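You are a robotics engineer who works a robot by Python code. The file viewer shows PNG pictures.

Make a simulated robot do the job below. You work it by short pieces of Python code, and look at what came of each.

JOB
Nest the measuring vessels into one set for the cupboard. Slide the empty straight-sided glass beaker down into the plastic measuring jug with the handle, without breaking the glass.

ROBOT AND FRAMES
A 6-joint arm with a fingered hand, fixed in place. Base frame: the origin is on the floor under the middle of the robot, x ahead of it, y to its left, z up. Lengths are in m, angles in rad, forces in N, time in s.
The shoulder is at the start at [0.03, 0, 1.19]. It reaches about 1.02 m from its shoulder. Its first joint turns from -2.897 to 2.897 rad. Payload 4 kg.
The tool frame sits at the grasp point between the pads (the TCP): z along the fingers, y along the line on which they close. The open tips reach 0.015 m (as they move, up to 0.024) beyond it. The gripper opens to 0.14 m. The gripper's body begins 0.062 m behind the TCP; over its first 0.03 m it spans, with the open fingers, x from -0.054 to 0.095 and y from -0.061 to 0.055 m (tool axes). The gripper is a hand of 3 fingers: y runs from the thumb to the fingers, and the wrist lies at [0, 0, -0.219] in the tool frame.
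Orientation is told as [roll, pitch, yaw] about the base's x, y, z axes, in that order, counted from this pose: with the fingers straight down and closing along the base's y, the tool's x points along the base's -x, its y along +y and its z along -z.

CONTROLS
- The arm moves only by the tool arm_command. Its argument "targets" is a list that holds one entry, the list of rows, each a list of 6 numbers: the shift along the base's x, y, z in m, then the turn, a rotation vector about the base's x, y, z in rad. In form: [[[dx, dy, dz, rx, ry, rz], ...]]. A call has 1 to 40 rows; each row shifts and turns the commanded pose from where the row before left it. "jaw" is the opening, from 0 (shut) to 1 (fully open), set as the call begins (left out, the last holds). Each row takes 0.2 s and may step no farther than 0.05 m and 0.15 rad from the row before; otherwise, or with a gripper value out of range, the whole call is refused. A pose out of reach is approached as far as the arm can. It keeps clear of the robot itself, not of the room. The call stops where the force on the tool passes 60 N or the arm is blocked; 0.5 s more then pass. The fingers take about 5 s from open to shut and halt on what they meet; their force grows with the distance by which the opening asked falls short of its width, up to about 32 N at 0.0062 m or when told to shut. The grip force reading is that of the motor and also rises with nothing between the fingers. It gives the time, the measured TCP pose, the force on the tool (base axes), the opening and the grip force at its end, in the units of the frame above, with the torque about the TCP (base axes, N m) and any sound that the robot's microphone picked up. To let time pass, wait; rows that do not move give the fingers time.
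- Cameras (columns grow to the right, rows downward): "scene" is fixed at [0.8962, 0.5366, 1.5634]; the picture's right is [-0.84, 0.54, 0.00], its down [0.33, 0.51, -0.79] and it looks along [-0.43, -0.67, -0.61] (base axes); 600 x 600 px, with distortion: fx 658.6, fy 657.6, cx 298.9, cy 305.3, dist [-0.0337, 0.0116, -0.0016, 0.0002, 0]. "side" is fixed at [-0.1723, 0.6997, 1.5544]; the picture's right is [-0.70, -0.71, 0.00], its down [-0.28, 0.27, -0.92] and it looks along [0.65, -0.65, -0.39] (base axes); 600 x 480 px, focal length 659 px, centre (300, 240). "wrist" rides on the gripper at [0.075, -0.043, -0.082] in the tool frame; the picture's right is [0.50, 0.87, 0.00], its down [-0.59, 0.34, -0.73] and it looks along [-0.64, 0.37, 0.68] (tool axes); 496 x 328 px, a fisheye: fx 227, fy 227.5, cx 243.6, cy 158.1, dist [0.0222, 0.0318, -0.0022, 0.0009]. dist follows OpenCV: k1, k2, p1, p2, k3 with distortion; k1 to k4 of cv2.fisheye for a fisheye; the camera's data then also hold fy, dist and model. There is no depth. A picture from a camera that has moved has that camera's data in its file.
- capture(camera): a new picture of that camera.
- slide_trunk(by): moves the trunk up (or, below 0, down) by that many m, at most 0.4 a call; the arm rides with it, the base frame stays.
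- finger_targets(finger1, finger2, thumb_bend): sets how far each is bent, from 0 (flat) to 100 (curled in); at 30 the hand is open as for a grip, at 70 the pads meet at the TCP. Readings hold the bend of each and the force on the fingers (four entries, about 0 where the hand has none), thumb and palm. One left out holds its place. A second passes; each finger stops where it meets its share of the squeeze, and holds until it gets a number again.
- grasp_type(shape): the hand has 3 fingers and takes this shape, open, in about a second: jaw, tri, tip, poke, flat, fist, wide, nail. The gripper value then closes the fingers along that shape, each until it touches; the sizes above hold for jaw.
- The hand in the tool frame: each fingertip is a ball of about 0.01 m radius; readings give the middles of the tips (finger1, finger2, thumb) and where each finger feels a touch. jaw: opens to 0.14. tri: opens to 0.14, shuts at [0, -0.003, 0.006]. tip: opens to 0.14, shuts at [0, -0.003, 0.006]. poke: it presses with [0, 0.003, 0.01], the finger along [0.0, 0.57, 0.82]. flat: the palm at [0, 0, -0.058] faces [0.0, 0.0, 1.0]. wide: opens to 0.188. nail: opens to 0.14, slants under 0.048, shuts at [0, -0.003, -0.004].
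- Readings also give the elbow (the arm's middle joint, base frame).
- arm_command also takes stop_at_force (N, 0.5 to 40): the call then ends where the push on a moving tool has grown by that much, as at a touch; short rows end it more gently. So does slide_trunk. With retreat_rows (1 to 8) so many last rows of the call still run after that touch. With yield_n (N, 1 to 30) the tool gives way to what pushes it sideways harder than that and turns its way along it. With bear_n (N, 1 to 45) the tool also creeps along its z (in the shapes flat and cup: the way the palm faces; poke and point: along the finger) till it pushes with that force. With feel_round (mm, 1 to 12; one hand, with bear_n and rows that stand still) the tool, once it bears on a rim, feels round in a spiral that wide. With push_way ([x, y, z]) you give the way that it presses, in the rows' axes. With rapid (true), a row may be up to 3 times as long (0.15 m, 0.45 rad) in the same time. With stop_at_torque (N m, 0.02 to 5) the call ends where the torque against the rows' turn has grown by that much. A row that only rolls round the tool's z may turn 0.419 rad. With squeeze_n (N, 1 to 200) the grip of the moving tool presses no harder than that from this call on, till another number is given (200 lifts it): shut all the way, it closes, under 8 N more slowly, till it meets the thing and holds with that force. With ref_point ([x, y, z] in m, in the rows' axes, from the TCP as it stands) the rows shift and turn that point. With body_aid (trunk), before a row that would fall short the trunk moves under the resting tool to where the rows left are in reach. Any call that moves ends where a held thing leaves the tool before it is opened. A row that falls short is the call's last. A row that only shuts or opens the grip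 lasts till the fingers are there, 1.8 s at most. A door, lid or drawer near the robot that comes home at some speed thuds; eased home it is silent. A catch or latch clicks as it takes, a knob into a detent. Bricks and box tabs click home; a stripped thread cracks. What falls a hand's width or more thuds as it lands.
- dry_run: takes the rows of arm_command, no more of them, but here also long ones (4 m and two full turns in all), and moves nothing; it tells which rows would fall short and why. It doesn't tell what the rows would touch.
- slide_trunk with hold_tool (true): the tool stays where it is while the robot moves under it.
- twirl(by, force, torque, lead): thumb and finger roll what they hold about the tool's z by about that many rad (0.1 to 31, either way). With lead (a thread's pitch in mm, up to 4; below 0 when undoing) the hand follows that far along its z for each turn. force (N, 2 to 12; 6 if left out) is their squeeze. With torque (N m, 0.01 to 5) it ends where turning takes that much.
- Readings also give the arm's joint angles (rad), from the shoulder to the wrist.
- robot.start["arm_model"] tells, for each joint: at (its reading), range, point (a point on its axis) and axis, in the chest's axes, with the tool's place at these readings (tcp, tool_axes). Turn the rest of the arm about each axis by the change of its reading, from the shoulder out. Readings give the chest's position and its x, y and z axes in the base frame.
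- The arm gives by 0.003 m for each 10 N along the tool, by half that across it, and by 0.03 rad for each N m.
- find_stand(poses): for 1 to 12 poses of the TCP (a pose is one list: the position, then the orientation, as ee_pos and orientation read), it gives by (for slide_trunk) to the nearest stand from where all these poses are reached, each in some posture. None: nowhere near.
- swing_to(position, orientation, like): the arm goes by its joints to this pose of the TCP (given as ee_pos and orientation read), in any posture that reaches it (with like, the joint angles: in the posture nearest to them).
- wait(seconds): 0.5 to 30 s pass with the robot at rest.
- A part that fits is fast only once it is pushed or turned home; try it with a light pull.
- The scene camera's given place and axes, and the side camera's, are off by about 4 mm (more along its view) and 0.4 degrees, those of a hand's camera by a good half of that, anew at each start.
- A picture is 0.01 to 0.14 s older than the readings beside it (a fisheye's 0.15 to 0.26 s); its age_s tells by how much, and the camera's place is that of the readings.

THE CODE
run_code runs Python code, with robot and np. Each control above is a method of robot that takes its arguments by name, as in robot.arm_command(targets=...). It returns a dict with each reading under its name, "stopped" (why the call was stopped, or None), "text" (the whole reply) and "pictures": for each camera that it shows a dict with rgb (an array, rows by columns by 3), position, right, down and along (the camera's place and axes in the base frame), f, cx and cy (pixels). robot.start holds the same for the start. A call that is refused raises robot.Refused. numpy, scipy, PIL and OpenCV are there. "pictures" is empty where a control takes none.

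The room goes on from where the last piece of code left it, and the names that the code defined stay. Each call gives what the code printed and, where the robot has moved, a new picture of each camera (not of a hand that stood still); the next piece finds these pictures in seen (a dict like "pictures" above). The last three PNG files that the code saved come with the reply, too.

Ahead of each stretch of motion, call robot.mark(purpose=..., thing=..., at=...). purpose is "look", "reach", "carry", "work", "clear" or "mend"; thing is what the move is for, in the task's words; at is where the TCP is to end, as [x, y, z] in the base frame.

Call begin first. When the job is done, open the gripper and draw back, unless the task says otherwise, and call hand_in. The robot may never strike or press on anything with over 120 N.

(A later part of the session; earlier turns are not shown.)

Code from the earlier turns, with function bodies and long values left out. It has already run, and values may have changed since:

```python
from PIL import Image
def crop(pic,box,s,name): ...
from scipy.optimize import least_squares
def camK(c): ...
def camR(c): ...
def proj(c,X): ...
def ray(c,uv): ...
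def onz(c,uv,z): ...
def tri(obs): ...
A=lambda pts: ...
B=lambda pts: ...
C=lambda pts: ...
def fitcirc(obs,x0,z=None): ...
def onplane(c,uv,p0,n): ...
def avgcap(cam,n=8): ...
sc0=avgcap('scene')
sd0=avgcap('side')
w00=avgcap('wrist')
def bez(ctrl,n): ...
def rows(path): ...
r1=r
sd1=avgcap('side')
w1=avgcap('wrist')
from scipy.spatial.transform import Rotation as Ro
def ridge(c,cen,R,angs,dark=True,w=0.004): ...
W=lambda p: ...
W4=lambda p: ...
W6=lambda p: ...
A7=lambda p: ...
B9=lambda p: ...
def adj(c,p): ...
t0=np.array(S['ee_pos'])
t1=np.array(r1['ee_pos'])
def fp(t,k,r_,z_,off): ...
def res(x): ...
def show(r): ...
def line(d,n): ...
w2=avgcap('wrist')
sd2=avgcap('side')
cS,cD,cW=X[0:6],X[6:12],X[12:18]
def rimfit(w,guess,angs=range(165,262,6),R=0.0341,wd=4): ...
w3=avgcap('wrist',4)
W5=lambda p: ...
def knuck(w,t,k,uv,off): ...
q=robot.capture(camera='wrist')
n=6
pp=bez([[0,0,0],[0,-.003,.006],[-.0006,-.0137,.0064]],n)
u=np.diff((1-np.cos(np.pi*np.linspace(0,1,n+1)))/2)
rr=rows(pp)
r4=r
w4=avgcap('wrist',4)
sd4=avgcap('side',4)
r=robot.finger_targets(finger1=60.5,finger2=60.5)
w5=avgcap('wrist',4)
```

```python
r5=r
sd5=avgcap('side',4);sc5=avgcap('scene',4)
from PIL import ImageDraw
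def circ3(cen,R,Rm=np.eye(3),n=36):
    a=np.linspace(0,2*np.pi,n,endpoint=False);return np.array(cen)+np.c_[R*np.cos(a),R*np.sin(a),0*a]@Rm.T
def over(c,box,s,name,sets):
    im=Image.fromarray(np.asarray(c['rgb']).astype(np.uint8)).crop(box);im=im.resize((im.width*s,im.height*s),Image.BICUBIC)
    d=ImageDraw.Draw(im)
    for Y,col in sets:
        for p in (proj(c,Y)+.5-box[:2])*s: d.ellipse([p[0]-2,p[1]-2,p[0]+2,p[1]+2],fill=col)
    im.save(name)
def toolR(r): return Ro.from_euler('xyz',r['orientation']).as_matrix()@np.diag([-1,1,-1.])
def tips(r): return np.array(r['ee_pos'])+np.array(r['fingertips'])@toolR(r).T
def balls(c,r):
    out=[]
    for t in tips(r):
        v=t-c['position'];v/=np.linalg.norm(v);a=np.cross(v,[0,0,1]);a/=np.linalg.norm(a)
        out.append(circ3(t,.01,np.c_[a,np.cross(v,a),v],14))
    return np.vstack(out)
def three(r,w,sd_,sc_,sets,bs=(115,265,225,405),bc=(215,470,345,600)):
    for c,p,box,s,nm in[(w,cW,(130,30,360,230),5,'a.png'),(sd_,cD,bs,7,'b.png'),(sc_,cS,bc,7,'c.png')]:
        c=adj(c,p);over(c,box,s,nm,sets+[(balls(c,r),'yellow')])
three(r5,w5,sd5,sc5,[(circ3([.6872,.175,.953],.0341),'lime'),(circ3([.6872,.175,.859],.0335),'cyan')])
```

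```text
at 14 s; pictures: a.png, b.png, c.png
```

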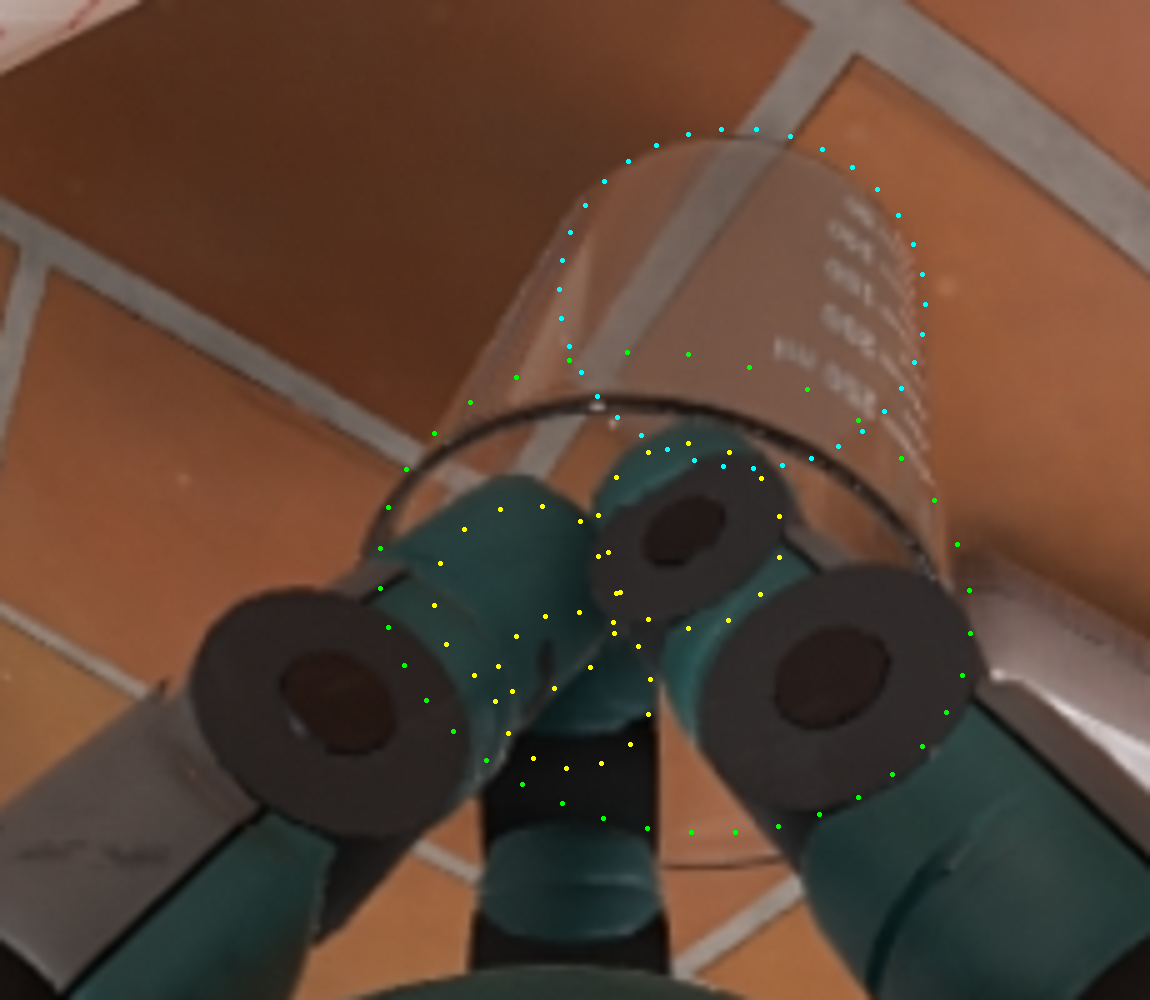

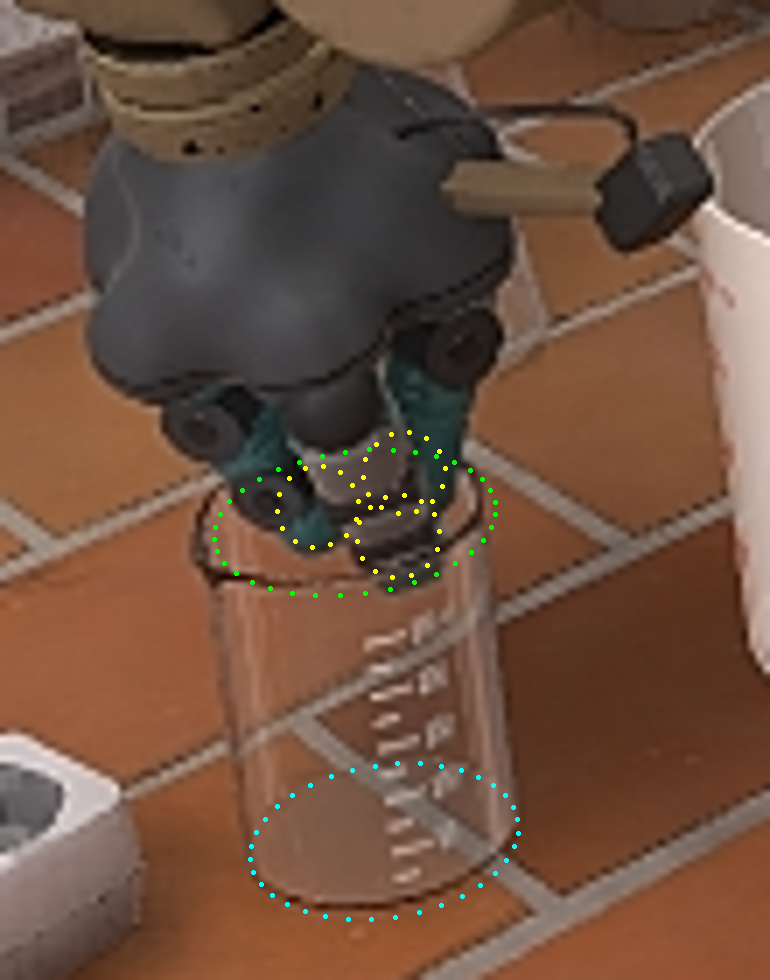

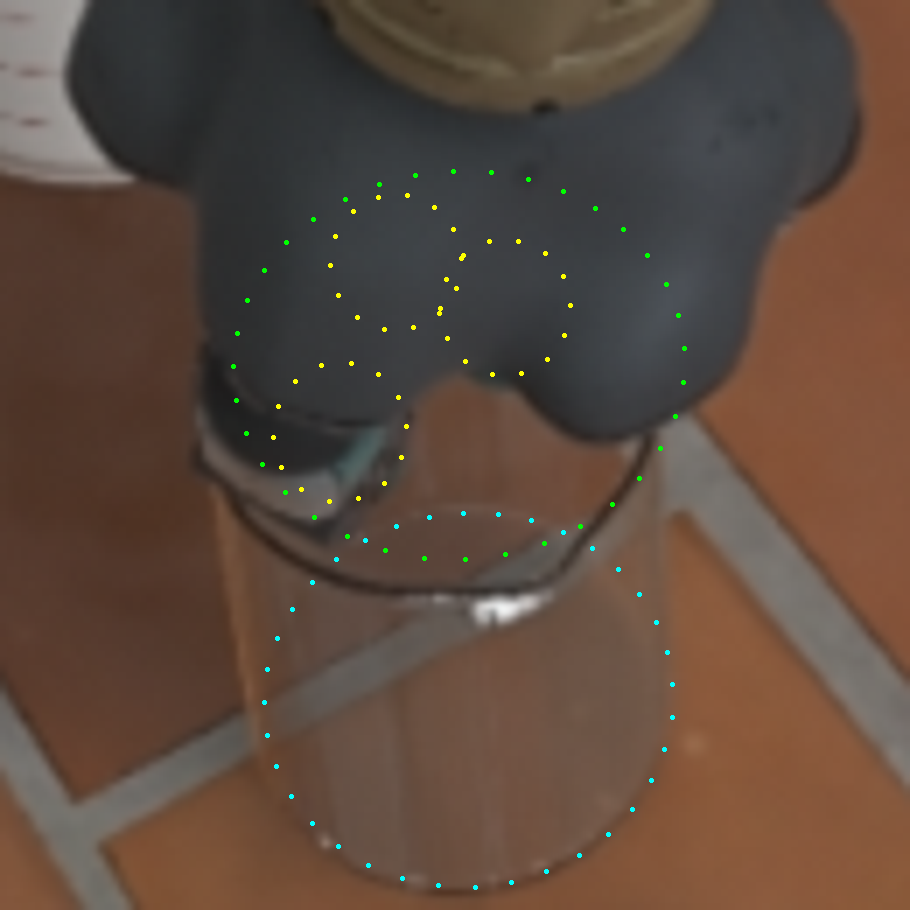

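```python
def knuck2(c,r,k,uv,off):
    a=np.radians([150,30,270][k]);Rm=Ro.from_euler('xyz',r['orientation']).as_matrix()
    u=np.array([np.cos(a),np.sin(a),0]);n=Rm@np.array([-u[1],u[0],0]);u=Rm@u;t=np.array(r['ee_pos'])
    Y=onplane(c,uv,t+n*off,n)[0]-t;return np.array([Y@u,-Y@Rm[:,2]]).round(4)
box=(130,305,195,360);s=12
ims=[Image.fromarray(np.clip((c['rgb']/255)**.6*255,0,255).astype(np.uint8)).crop(box).resize((65*9,55*9),Image.BICUBIC) for c in (sd1,sd2,sd4,sd5)]
M=Image.new('RGB',(65*18,55*18))
for i,im in enumerate(ims):M.paste(im,((i%2)*65*9,(i//2)*55*9))
M.save('a.png')
D7=lambda p:np.array(p)/7+[115,265]-.5
c=adj(sd0,cD)
print(knuck2(c,r1,1,np.array((229,454))/6+[105,230]-.5,.0117),knuck2(c,r1,1,np.array((270,532))/6+[105,230]-.5,.0107))
print(knuck2(c,r4,1,D7((219,414)),.0117))
print(knuck2(c,r5,1,D7((194,426)),.0117),knuck2(c,r5,1,D7((261,498)),.0107))
```

```text
[ 0.0291 -0.0287] [ 0.0193 -0.0046]
[ 0.0299 -0.0302]
[ 0.0384 -0.0259] [ 0.0283 -0.0019]
at 14 s; pictures: a.png
```

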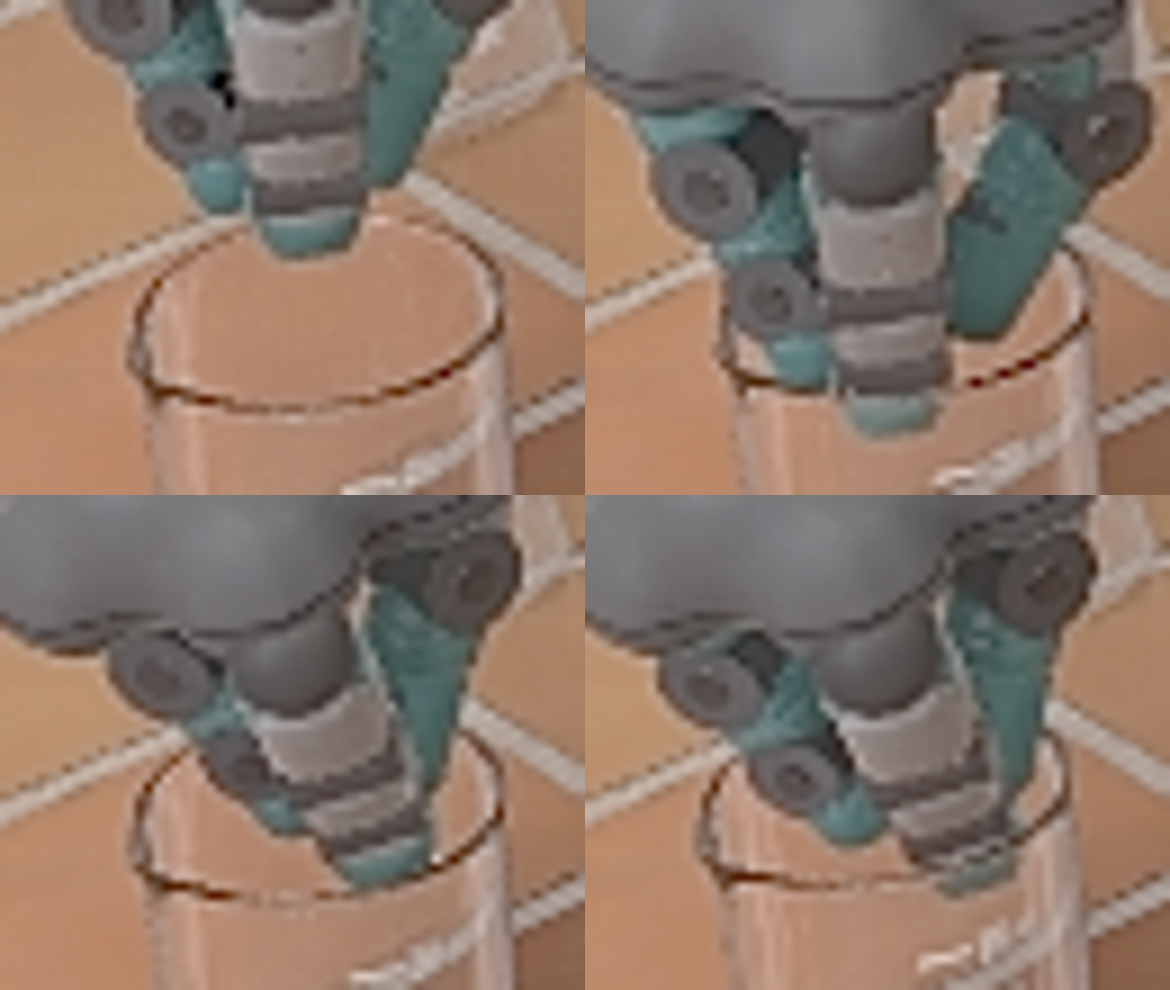

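```python
r=robot.finger_targets(finger1=56.5)
show(r);r6=r
w6=avgcap('wrist',4);sd6=avgcap('side',4);sc6=avgcap('scene',4)
three(r6,w6,sd6,sc6,[(circ3([.6872,.175,.953],.0341),'lime'),(circ3([.6872,.175,.859],.0335),'cyan')])
```

```text
{'stopped': None, 'time': 15.3, 'ee_pos': [0.6875, 0.1643, 0.9607], 'orientation': [-0.247, 0.0, 0.001], 'wrist_force': [-0.4, 0.1, 2.2], 'mean force': [-0.74, -0.42, 1.21], 'wrist_torque': [0.0, -0.03, -0.01], 'finger_gap': 0.0049, 'gripper_force': 2.7, 'bend': [63.0, 62.0, 74.0], 'finger forces': [2.2, 3.0, 0.0, 0.1, 0.0, 0.0], 'fingertips': [[0.0145, 0.0074, 0.0078], [-0.0173, 0.0102, 0.007], [0.0002, -0.0057, 0.0023]], 'touch': [[0.0294, 0.0097, 0.0025], [-0.0338, 0.0164, 0.0019], None]}
at 15 s; pictures: scene, wrist, side, a.png, b.png, c.png
```

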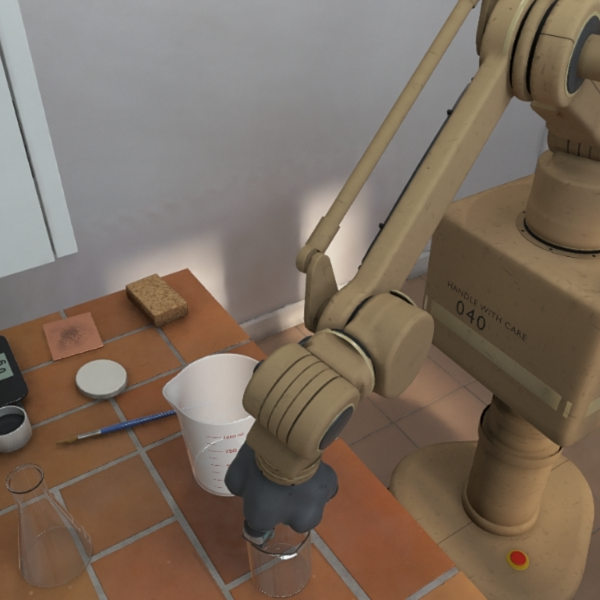

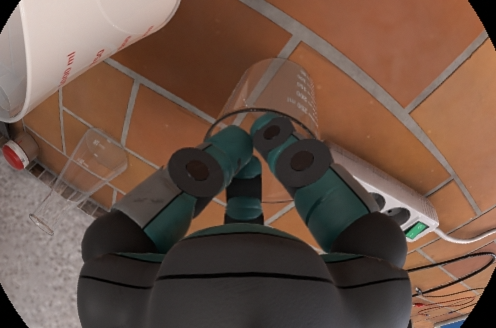

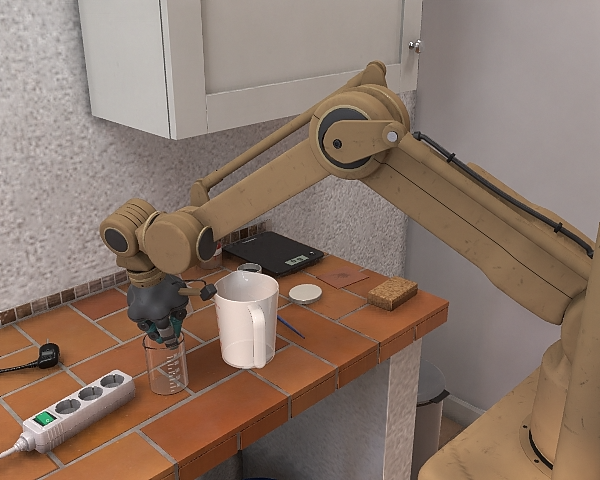

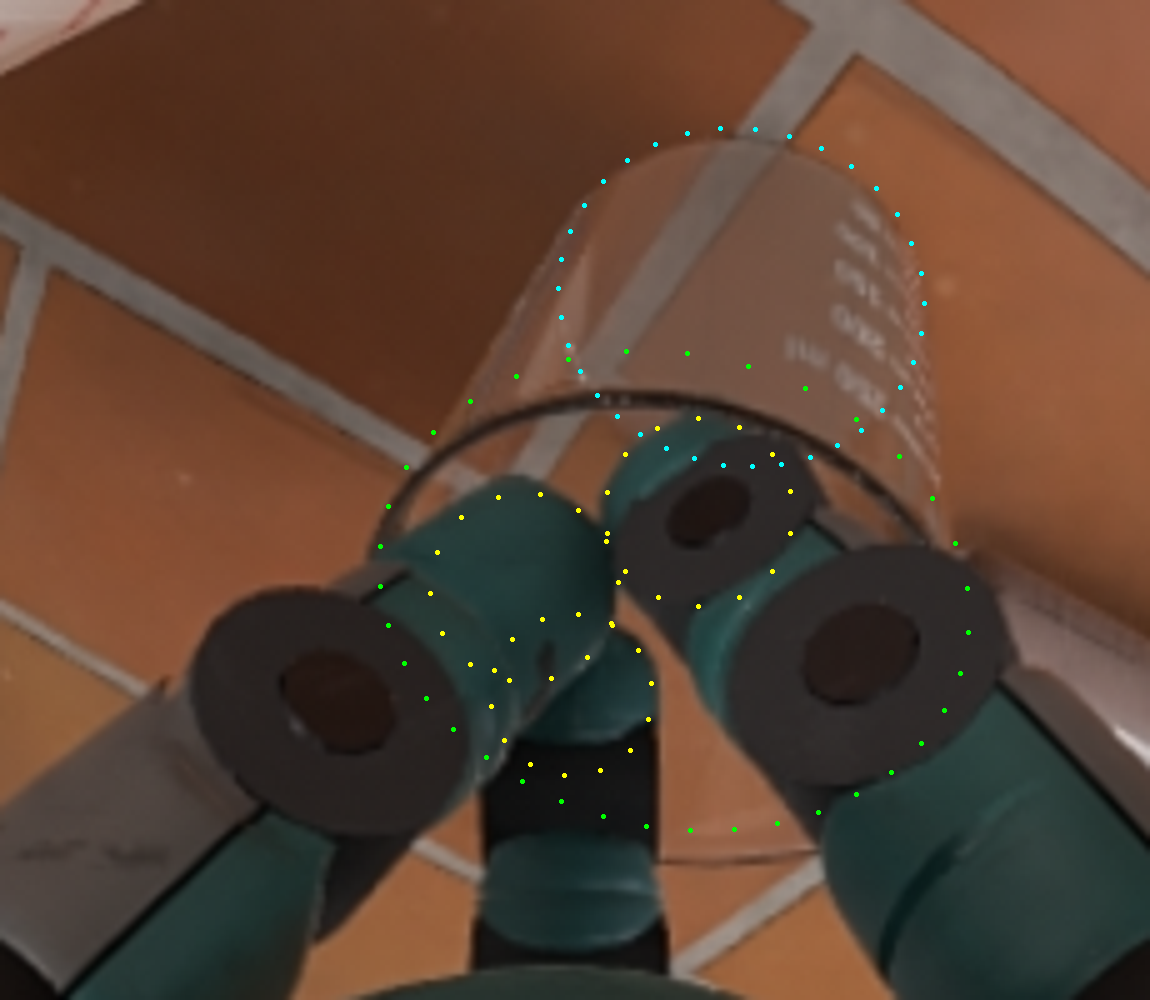

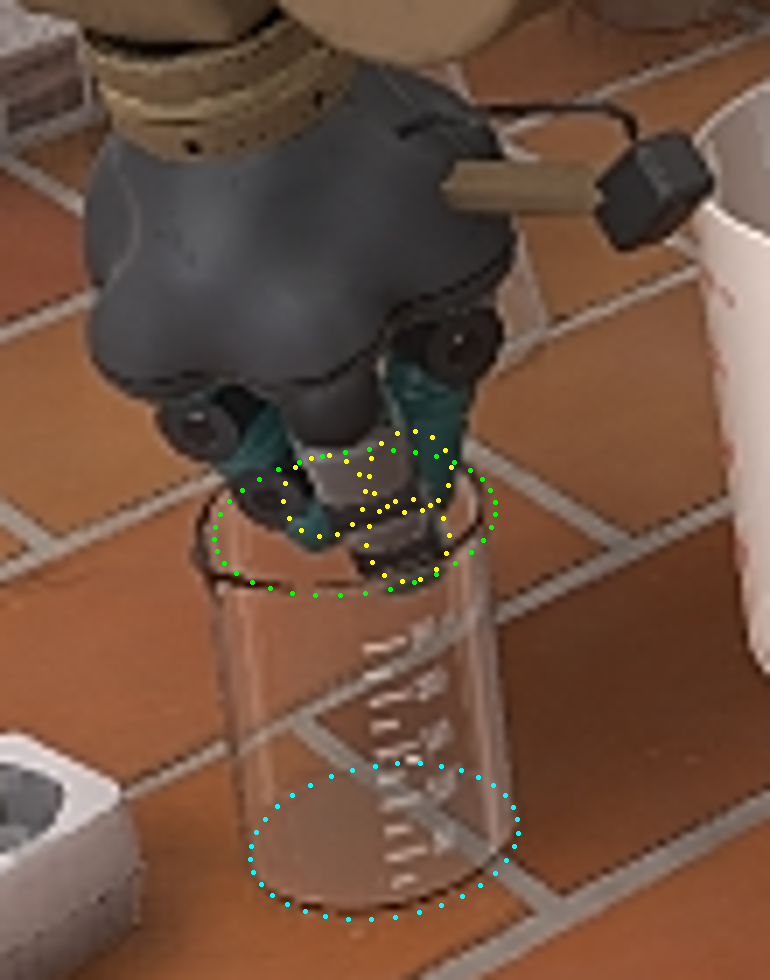

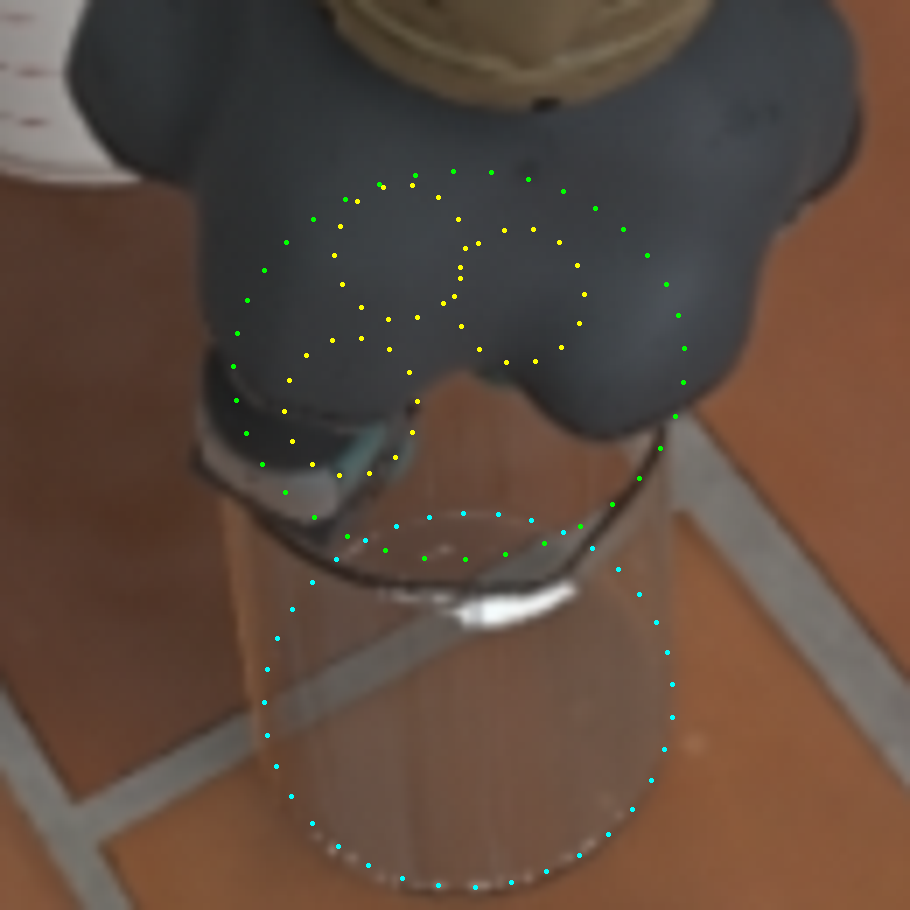

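```python
V5=lambda p:np.array(p,float)/5+[130,30]-.5
print(knuck2(adj(w6,cW),r6,0,V5((861,653)),.0117),knuck2(adj(w6,cW),r6,0,V5((709,512)),.0107))
robot.mark(purpose="carry",thing="glass beaker",at=[0.686,0.1645,0.971])
r=robot.arm_command(targets=[line([-0.002,0,0.010],6)])
show(r);r7=r
w7=avgcap('wrist',4);sd7=avgcap('side',4);sc7=avgcap('scene',4)
three(r7,w7,sd7,sc7,[(circ3([.6872,.175,.953],.0341),'lime'),(circ3([.6872,.175,.859],.0335),'cyan')])
```

```text
[ 0.0317 -0.028 ] [ 0.0208 -0.0048]
{'stopped': 'stopped in row 5: the held thing left the tool; the commanded pose is now the measured one', 'time': 16.5, 'ee_pos': [0.6866, 0.1663, 0.9697], 'orientation': [-0.247, 0.0, 0.001], 'wrist_force': [-0.2, 0.1, -0.2], 'wrist_torque': [0.03, -0.02, 0.03], 'finger_gap': 0.0105, 'gripper_force': 0.6, 'bend': [60.0, 59.0, 74.0], 'finger forces': [0.1, 0.5, 0.0, 0.1, 0.0, 0.0], 'fingertips': [[0.0177, 0.0109, 0.0093], [-0.0213, 0.0133, 0.009], [0.0002, -0.0057, 0.0023]], 'touch': [None, [-0.0334, 0.0196, 0.0102], None], 'stopped in row 5': 'the held thing left the tool; the commanded pose is now the measured one'}
at 17 s; pictures: scene, wrist, side, a.png, b.png, c.png
```

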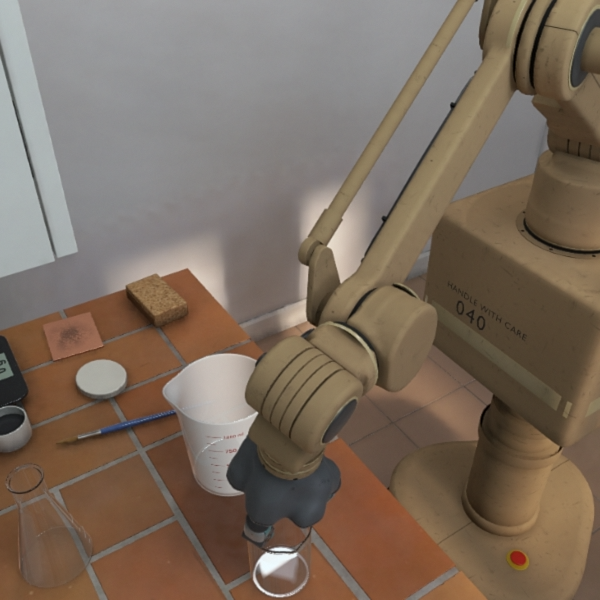

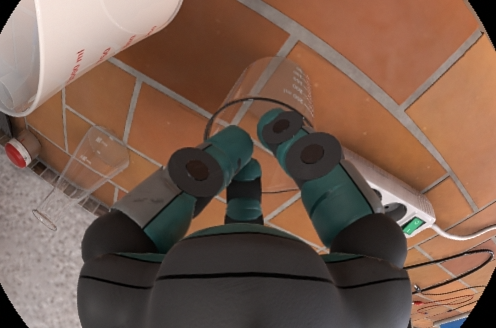

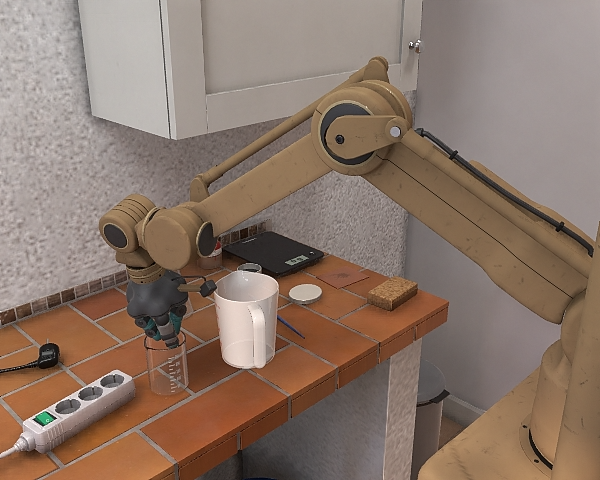

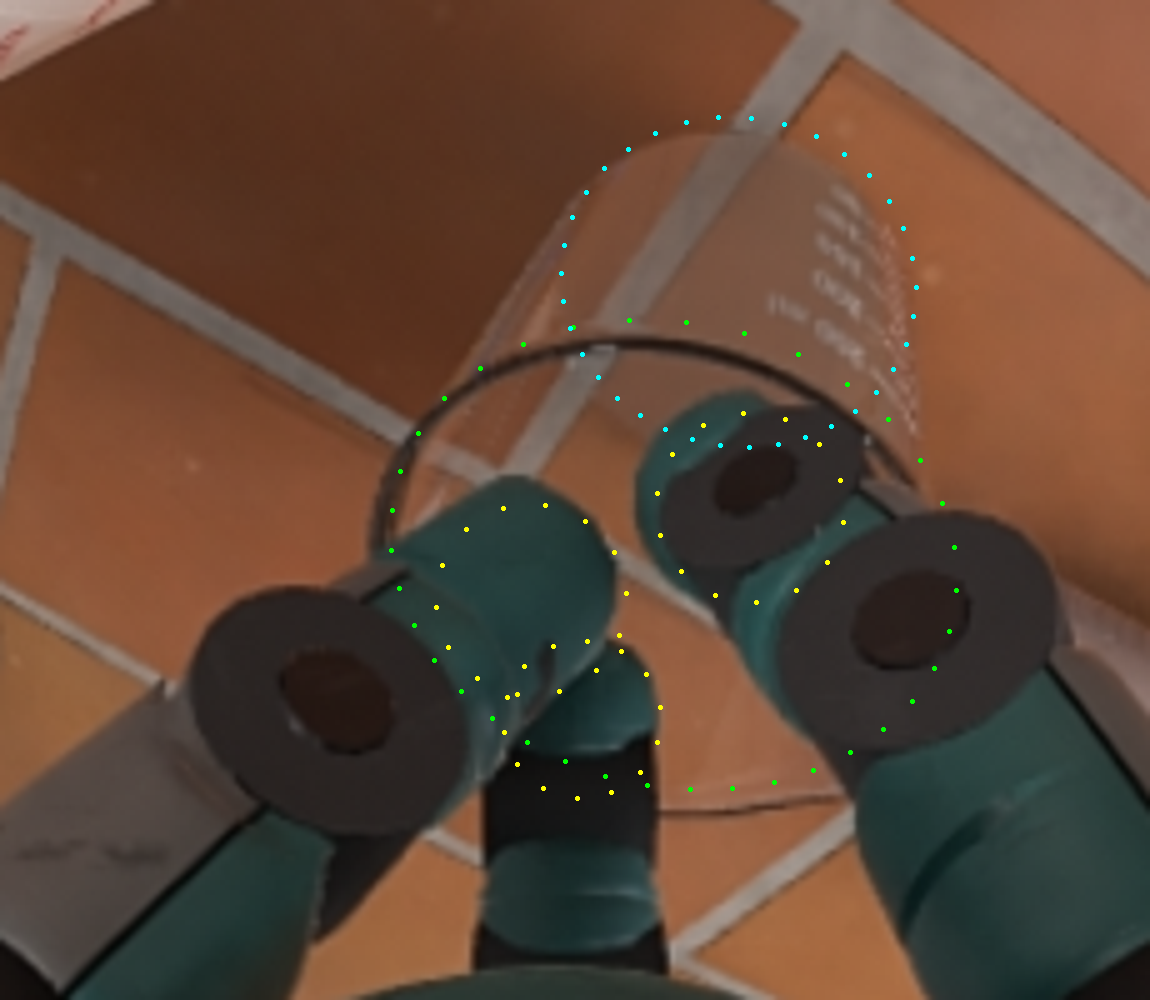

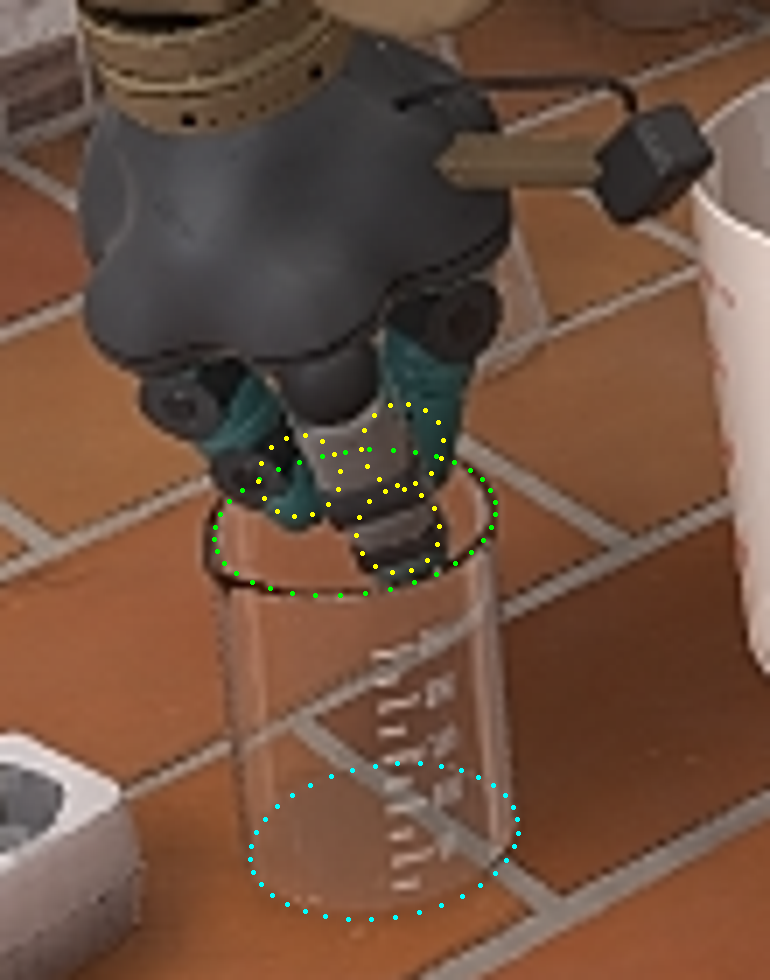

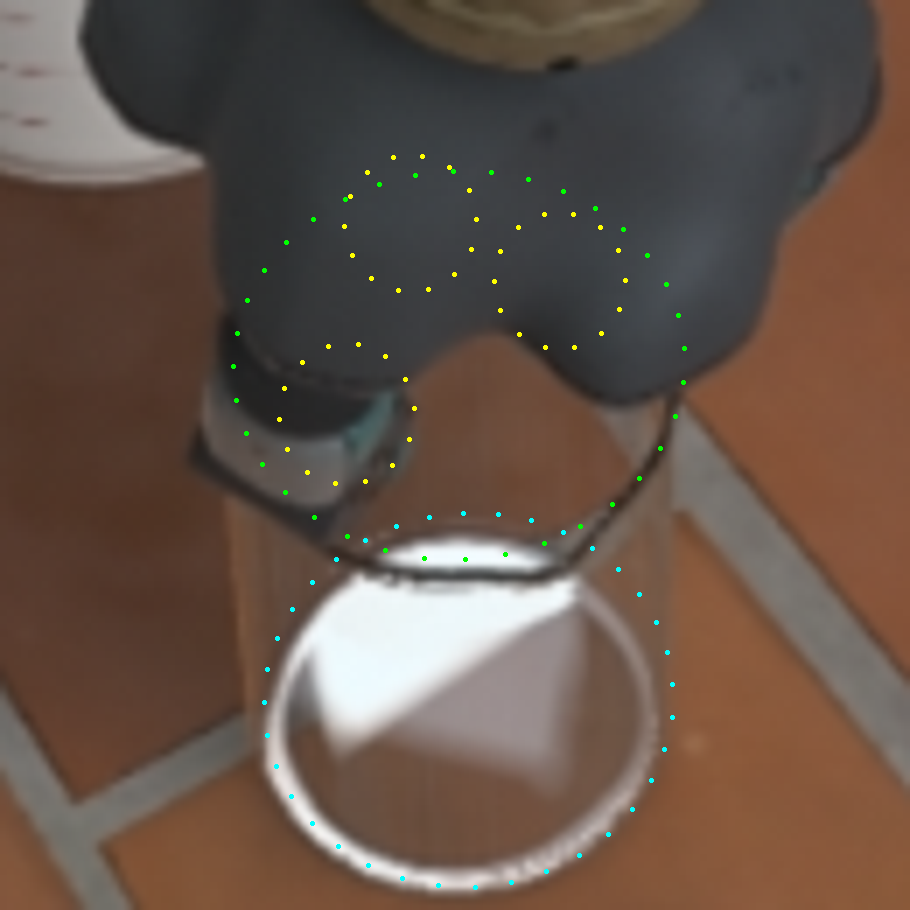

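```python
JC=np.array([.6651,.0108]);JZ=1.0035;ZT=.857
sp,_=tri([(adj(sc0,cS),A7((58,322))),(adj(w00,cW),C((284,520))),(adj(sd0,cD),B9((345,100)))]);print('spout',sp,_,np.degrees(np.arctan2(*(sp[:2]-JC)[::-1])),np.linalg.norm(sp[:2]-JC))
hd,_=tri([(adj(sc0,cS),A7((1027,712))),(adj(sd0,cD),B9((537,950)))]);print('handle end',hd,_,np.degrees(np.arctan2(*(hd[:2]-JC)[::-1])))
hn=np.r_[hd[:2]-JC,0];hn/=np.linalg.norm(hn);hn=np.cross(hn,[0,0,1])
print('handle top',onplane(adj(sc0,cS),A7([(850,290),(960,285)]),np.r_[JC,1],hn))
print('beaker now',rimfit(w7,[.6895,.1755,.953],range(165,255,6)))
c=adj(sd7,cD);q=ridge(c,[.6895,.1755,.953],.0341,range(110,150,5),w=2);print(onz(c,q,.9525).round(4))
c=adj(sc7,cS);print('spout now',onz(c,np.array((553,575))/7+[215,470]-.5,.9522),'before',onz(c,np.array((555,600))/9+[235,485]-.5,.9522))
print('f1',knuck2(adj(w7,cW),r7,0,V5((911,620)),.0117),knuck2(adj(w7,cW),r7,0,V5((755,480)),.0107))
print('f2',knuck2(adj(sd7,cD),r7,1,D7((174,405)),.0117),knuck2(adj(sd7,cD),r7,1,D7((240,477)),.0107))
def handR(az,tau):
    u=np.array([np.cos(az),np.sin(az),0])
    return Ro.from_rotvec(np.cross([0,0,1],-u)*tau)*Ro.from_euler('z',az-np.radians(30)),u
def chain(k,pts,rad):
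    a=np.radians([150,30,270][k]);u=np.array([np.cos(a),np.sin(a),0]);out=[]
    for p,q,rr_ in zip(pts[:-1],pts[1:],rad):
        for t in np.linspace(0,1,12):
            m=np.array(p)*(1-t)+np.array(q)*t;out.append(np.r_[u*m[0]-[0,0,m[1]],rr_])
    return np.array(out)
def jugclear(Y,rad):
    rho=np.hypot(*(Y[:,:2]-JC).T);a=np.array([.0485,ZT+.003]);b=np.array([.0575,JZ]);p=np.c_[rho,Y[:,2]]
    t=np.clip((p-a)@(b-a)/((b-a)@(b-a)),0,1);return (np.linalg.norm(p-(a+t[:,None]*(b-a)),axis=1)-rad).min()
base=(.045,-.065)
parts={'f1':chain(0,[base,(.0285,-.027),(.0173,-.004),(.012,.007)],[.013,.012,.011]),
'th':chain(2,[base,(.038,-.026),(.012,.005)],[.013,.011]),
'f2 held':chain(1,[base,(.034,-.027),(.025,-.003),(.019,.010)],[.013,.012,.011]),
'f2 open':chain(1,[base,(.0395,-.026),(.029,-.002),(.022,.010)],[.013,.012,.011]),
'body':np.c_[circ3([0,0,.068],.051),np.full(36,.006)]}
for tau in (6,8,10,12,14):
    Rh,u=handR(np.radians(-32),np.radians(tau))
    m=Rh.apply([-.005,-.0029,-.006])
    T=np.r_[JC,.949]+u*(.0196-.011)-m
    print(tau,T.round(4),{k:round(1000*jugclear(Rh.apply(v[:,:3])+T,v[:,3]),1) for k,v in parts.items()},'cam z',(Rh.apply([-.075,-.043,.082])+T)[2].round(3))
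```

```text
spout [ 0.72766394 -0.02294355  1.00245763] [array([ 0.3, -0.1]), array([-0.1,  0.1]), array([-0. ,  0.2])] -28.339982072742508 0.07108357143430671
handle end [0.58337438 0.05488993 0.89075617] [array([-0.5, -1.5]), array([-0.7,  0.9])] 151.65370676078496
handle top [[0.60983891 0.04061265 1.00008976]
 [0.59323564 0.0495699  0.99988372]]
beaker now (array([0.6896, 0.1747, 0.9548]), 15, np.float64(2.22))
[[0.6775 0.208  0.9525]
 [0.675  0.2067 0.9525]
 [0.6727 0.205  0.9525]
 [0.6708 0.2029 0.9525]
 [0.6682 0.2013 0.9525]
 [0.667  0.1986 0.9525]
 [0.6649 0.1965 0.9525]
 [0.6627 0.1944 0.9525]]
spout now [[0.69460076 0.21311178 0.9522    ]] before [[0.69202786 0.21412173 0.9522    ]]
f1 [ 0.0352 -0.0244] [ 0.0249 -0.0007]
f2 [ 0.0441 -0.0231] [0.0344 0.0008]
6 [0.6767 0.0035 0.9556] {'f1': np.float64(7.3), 'th': np.float64(5.3), 'f2 held': np.float64(-3.4), 'f2 open': np.float64(-6.9), 'body': np.float64(13.4)} cam z 1.028
8 [0.6765 0.0037 0.9557] {'f1': np.float64(6.2), 'th': np.float64(4.4), 'f2 held': np.float64(-1.3), 'f2 open': np.float64(-5.5), 'body': np.float64(10.7)} cam z 1.025
10 [0.6763 0.0038 0.9559] {'f1': np.float64(4.9), 'th': np.float64(3.4), 'f2 held': np.float64(0.8), 'f2 open': np.float64(-4.1), 'body': np.float64(7.7)} cam z 1.022
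12 [0.6761 0.0039 0.9561] {'f1': np.float64(3.5), 'th': np.float64(2.2), 'f2 held': np.float64(2.8), 'f2 open': np.float64(-2.6), 'body': np.float64(4.7)} cam z 1.018
14 [0.6759 0.004  0.9562] {'f1': np.float64(2.0), 'th': np.float64(1.0), 'f2 held': np.float64(4.4), 'f2 open': np.float64(-1.1), 'body': np.float64(1.7)} cam z 1.015
at 17 s; pictures: none, as the robot has not moved
```

```python
az=np.radians(-29);Rh,U=handR(az,np.radians(11))
BC=np.array([.6895,.1755]);m=Rh.apply([-.005,-.0029,-.006])
G=np.r_[BC,.9455]+U*.0185-m
H=G+[0,0,.030]-U*.002
def moveto(r,ctrl,Rt,n,rot0=0.,rot1=1.):
    p0=np.array(r['ee_pos']);pp=bez([p0]+[np.array(c) for c in ctrl],n)
    rv=(Rt*Ro.from_euler('xyz',r['orientation']).inv()).as_rotvec()
    s=np.clip((np.linspace(0,1,n+1)-rot0)/(rot1-rot0),0,1);s=np.diff((1-np.cos(np.pi*s))/2)
    return [[float(v) for v in np.r_[d,rv*k]] for d,k in zip(np.diff(pp,axis=0),s)]
p0=np.array(r7['ee_pos'])
rr=moveto(r7,[np.r_[H[:2],p0[2]]],Rh,16,0.12)
zz=np.diff((1-np.cos(np.pi*np.linspace(0,1,5)))/2)*(H[2]-p0[2])
for i in range(4): rr[i][2]+=float(zz[i])
print(G,H,Rh.as_euler('xyz'),np.linalg.norm(np.array(rr)[:,3:],axis=1).max())
d=robot.dry_run(targets=[rr+[[0,0,-.03,0,0,0],[0,0,0.18,0,0,0],[-0.033,-0.16,0,0,0,0],[0,0,-0.18,0,0,0]]]);print(d['text'])
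if 'every row' in d['text']:
    robot.mark(purpose="mend",thing="glass beaker",at=[float(v) for v in G])
    r=robot.arm_command(targets=[rr],squeeze_n=20);show(r)
    r=robot.finger_targets(finger1=70,finger2=55,thumb_bend=70);show(r);r8=r
    w8=avgcap('wrist',4);sd8=avgcap('side',4);sc8=avgcap('scene',4)
    three(r8,w8,sd8,sc8,[(circ3([*BC,.953],.0341),'lime'),(circ3([*BC,.859],.0335),'cyan')])
```

```text
[0.70964725 0.16434532 0.95249266] [0.70789801 0.16531494 0.98249266] [ 0.09688586 -0.16600686 -1.0378109 ] 0.11886979796847671
every row is in reach
fingertips at the last pose, as now bent (base frame): [[0.676, 0.025, 0.941], [0.698, -0.007, 0.948], [0.67, 0.002, 0.949]]
{'stopped': None, 'time': 20.1, 'ee_pos': [0.706, 0.1641, 0.9819], 'orientation': [0.102, -0.161, -1.043], 'wrist_force': [-0.4, 0.4, 0.3], 'wrist_torque': [0.0, 0.04, 0.01], 'finger_gap': 0.0232, 'gripper_force': 0.2, 'bend': [56.0, 60.0, 75.0], 'finger forces': [0.0, 0.1, 0.1, 0.0, 0.0, 0.0], 'fingertips': [[0.03, 0.017, 0.005], [-0.0252, 0.0138, 0.0057], [0.0002, -0.0057, 0.0023]]}
{'stopped': None, 'time': 21.4, 'ee_pos': [0.7061, 0.1643, 0.9818], 'orientation': [0.1, -0.16, -1.04], 'wrist_force': [0.2, -0.1, -0.1], 'mean force': [-0.07, 0.15, -0.03], 'wrist_torque': [-0.02, 0.02, -0.02], 'finger_gap': 0.0113, 'gripper_force': 0.0, 'bend': [68.0, 55.0, 73.0], 'finger forces': [0.0, 0.0, 0.0, 0.0, 0.1, 0.2], 'fingertips': [[0.0172, 0.0104, 0.0056], [-0.031, 0.0178, 0.0058], [-0.0002, -0.0097, 0.0049]]}
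at 21 s; pictures: scene, wrist, side, a.png, b.png, c.png
```

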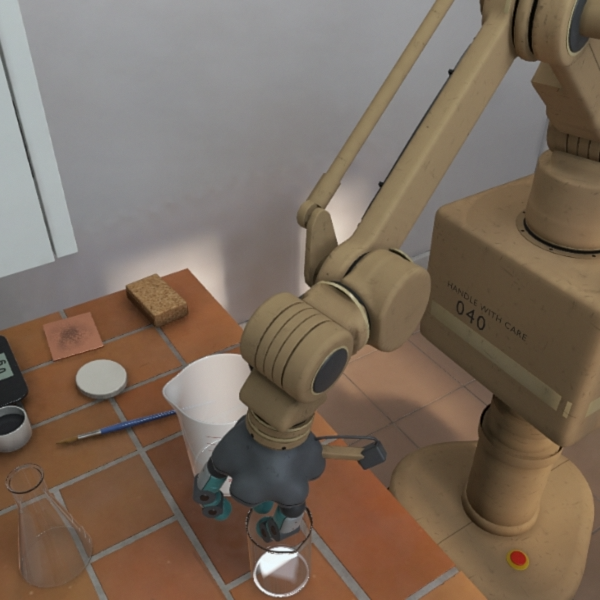

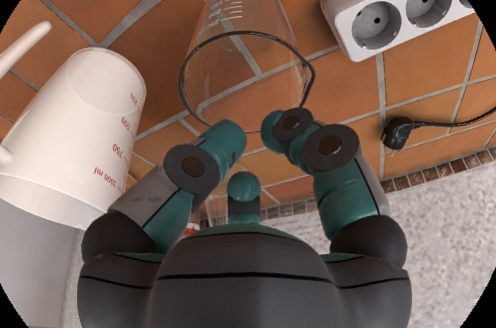

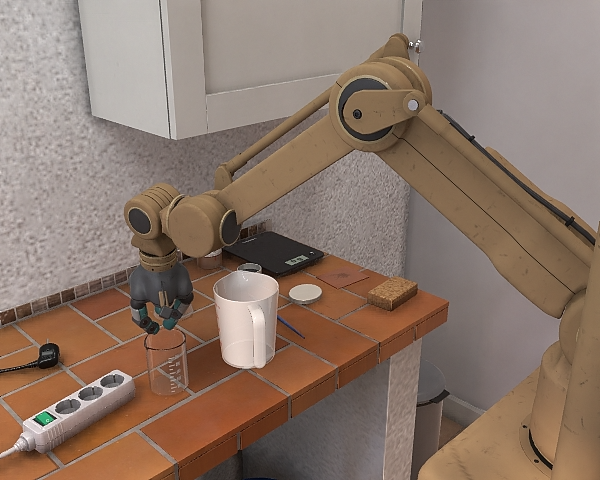

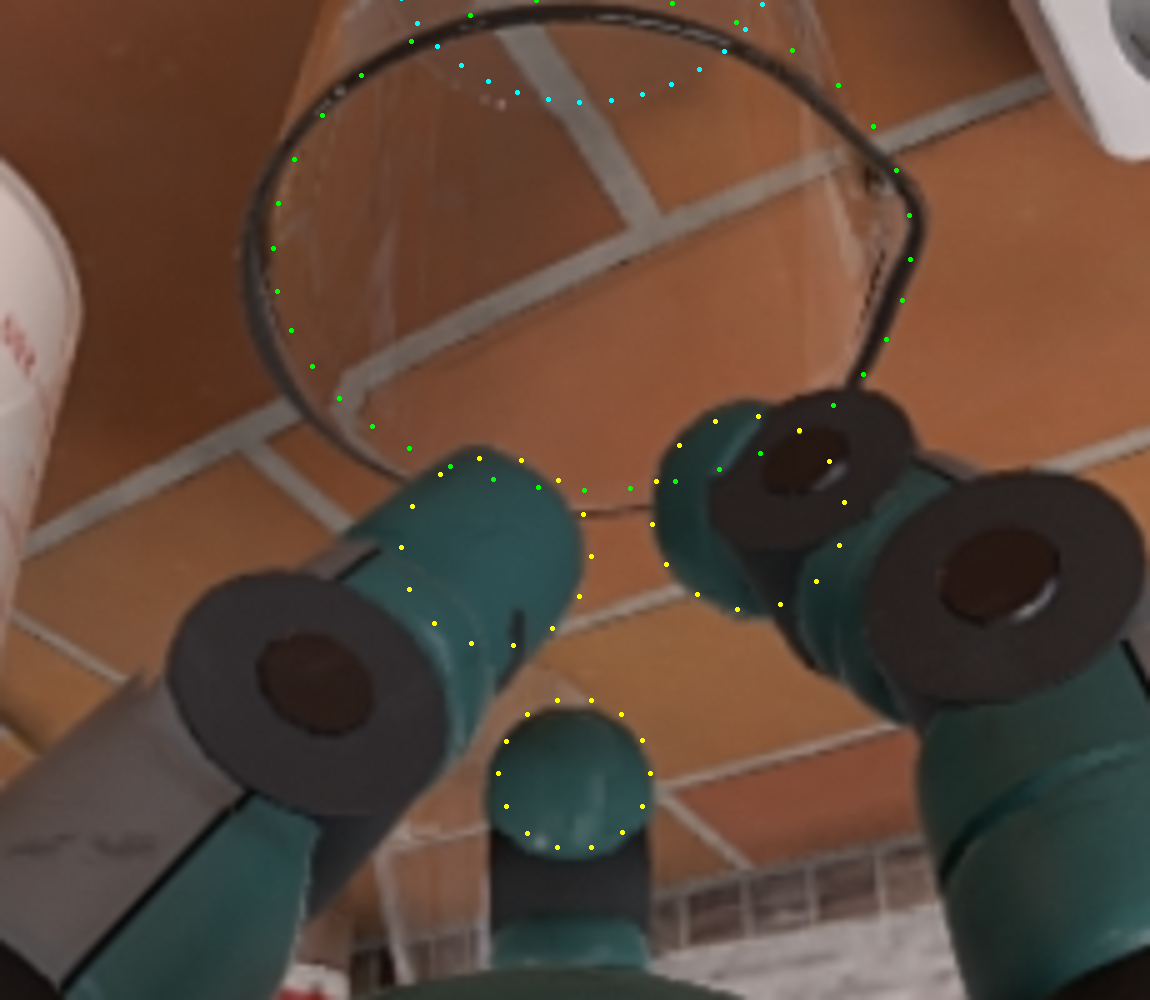

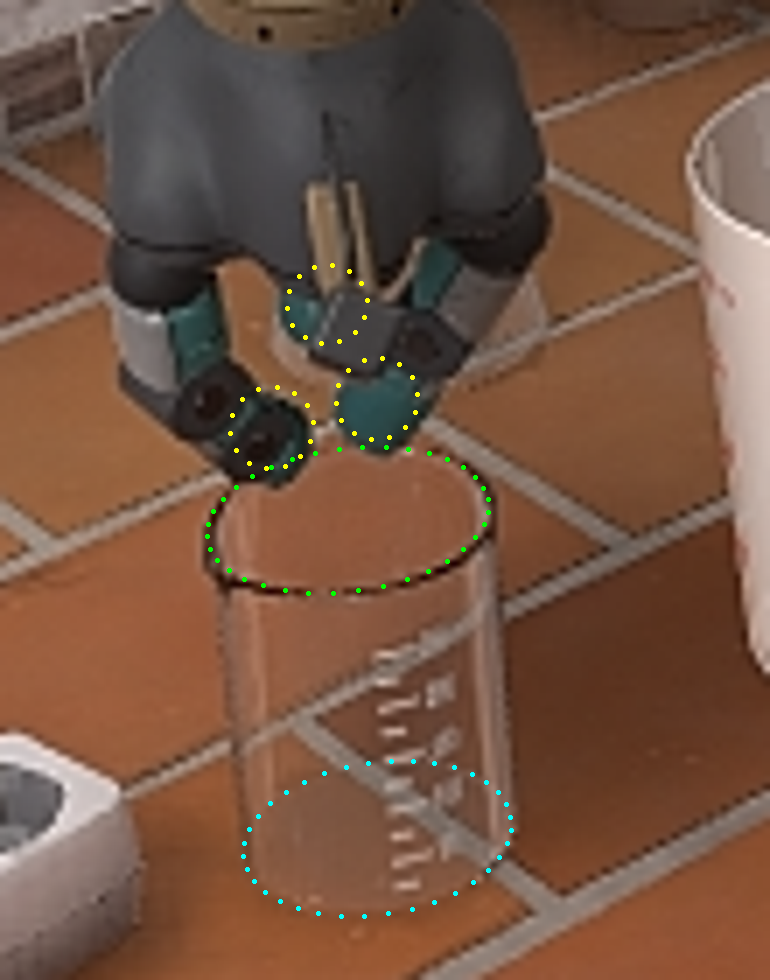

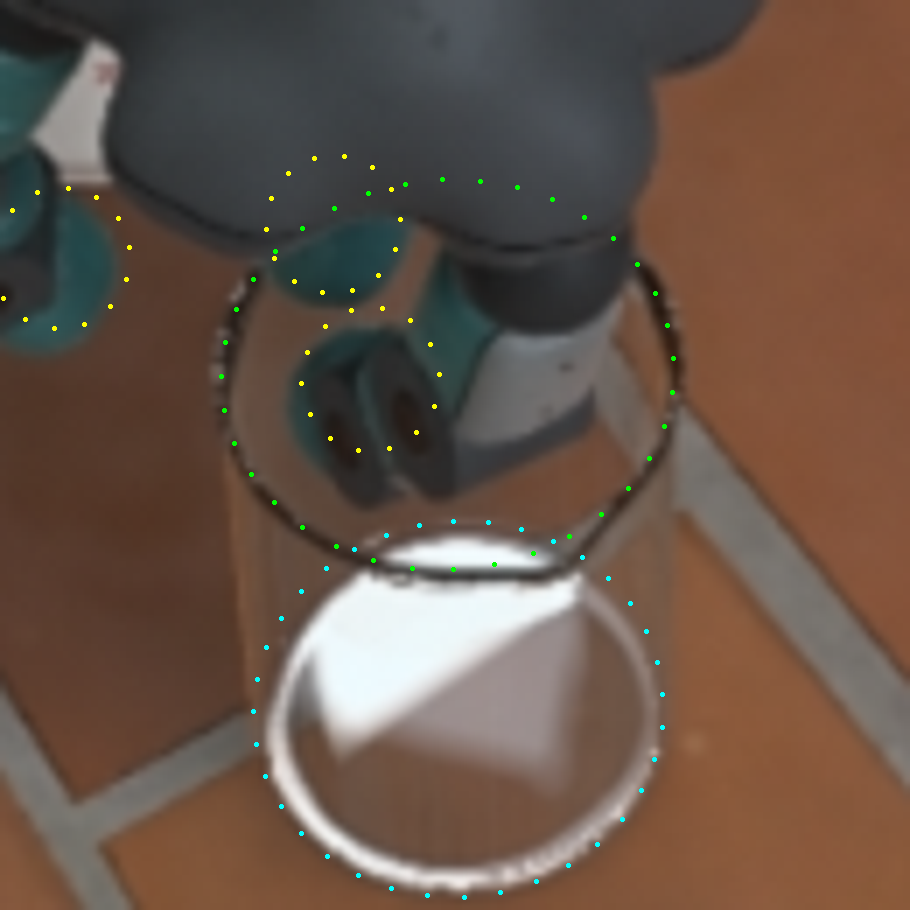

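```python
def cWr(r):
    Rm=Ro.from_euler('xyz',r['orientation']);return np.r_[Rm.apply(cW[:3]),Rm.apply(cW[3:])]
def three(r,w,sd_,sc_,sets,bs=(115,265,225,405),bc=(180,440,345,600),bw=(110,10,380,250)):
    for c,p,box,nm in[(w,cWr(r),bw,'a.png'),(sd_,cD,bs,'b.png'),(sc_,cS,bc,'c.png')]:
        c=adj(c,p);over(c,box,max(2,int(1100/max(box[2]-box[0],box[3]-box[1]))),nm,sets+[(balls(c,r),'yellow')])
def look(n=4): return avgcap('wrist',n),avgcap('side',n),avgcap('scene',n)
c=adj(w8,cWr(r8))
q=np.vstack([V5([(570,12),(480,22),(400,50),(320,110),(265,190),(250,270),(275,370),(340,440),(395,472),(610,512),(680,30),(760,62)])])
def f(p):
    Y=onz(c,q,p[2]);return (np.hypot(Y[:,0]-p[0],Y[:,1]-p[1])-.0341)*1000
s=least_squares(f,[.689,.175,.953],x_scale=.001);print(s.x.round(4),s.fun.round(1))
print('f1',knuck2(c,r8,0,V5((1000,574)),.0117),knuck2(c,r8,0,V5((804,461)),.0107))
r=robot.finger_targets(finger2=0);show(r);r9=r
w9,sd9,sc9=look()
three(r9,w9,sd9,sc9,[(circ3(s.x,.0341),'lime')])
```

```text
[0.6876 0.1756 0.956 ] [ 0.1  0.2  0.3 -0.  -0.1 -0.2  0.2  0.  -0.3  0.2 -0.2 -0.2]
f1 [ 0.0439 -0.0246] [ 0.0311 -0.0025]
{'stopped': None, 'time': 22.7, 'ee_pos': [0.7061, 0.1643, 0.9818], 'orientation': [0.1, -0.16, -1.04], 'wrist_force': [-0.1, 0.2, -0.8], 'mean force': [-0.07, -0.2, -0.12], 'wrist_torque': [-0.02, -0.01, 0.03], 'finger_gap': 0.0022, 'gripper_force': 0.1, 'bend': [72.0, 33.0, 73.0], 'finger forces': [0.0, 0.0, 0.0, 0.1, 0.1, 0.0], 'fingertips': [[0.0068, 0.0038, 0.0036], [-0.0651, 0.0386, 0.0036], [0.0, -0.0108, 0.0059]]}
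at 23 s; pictures: scene, wrist, side, a.png, b.png, c.png
```

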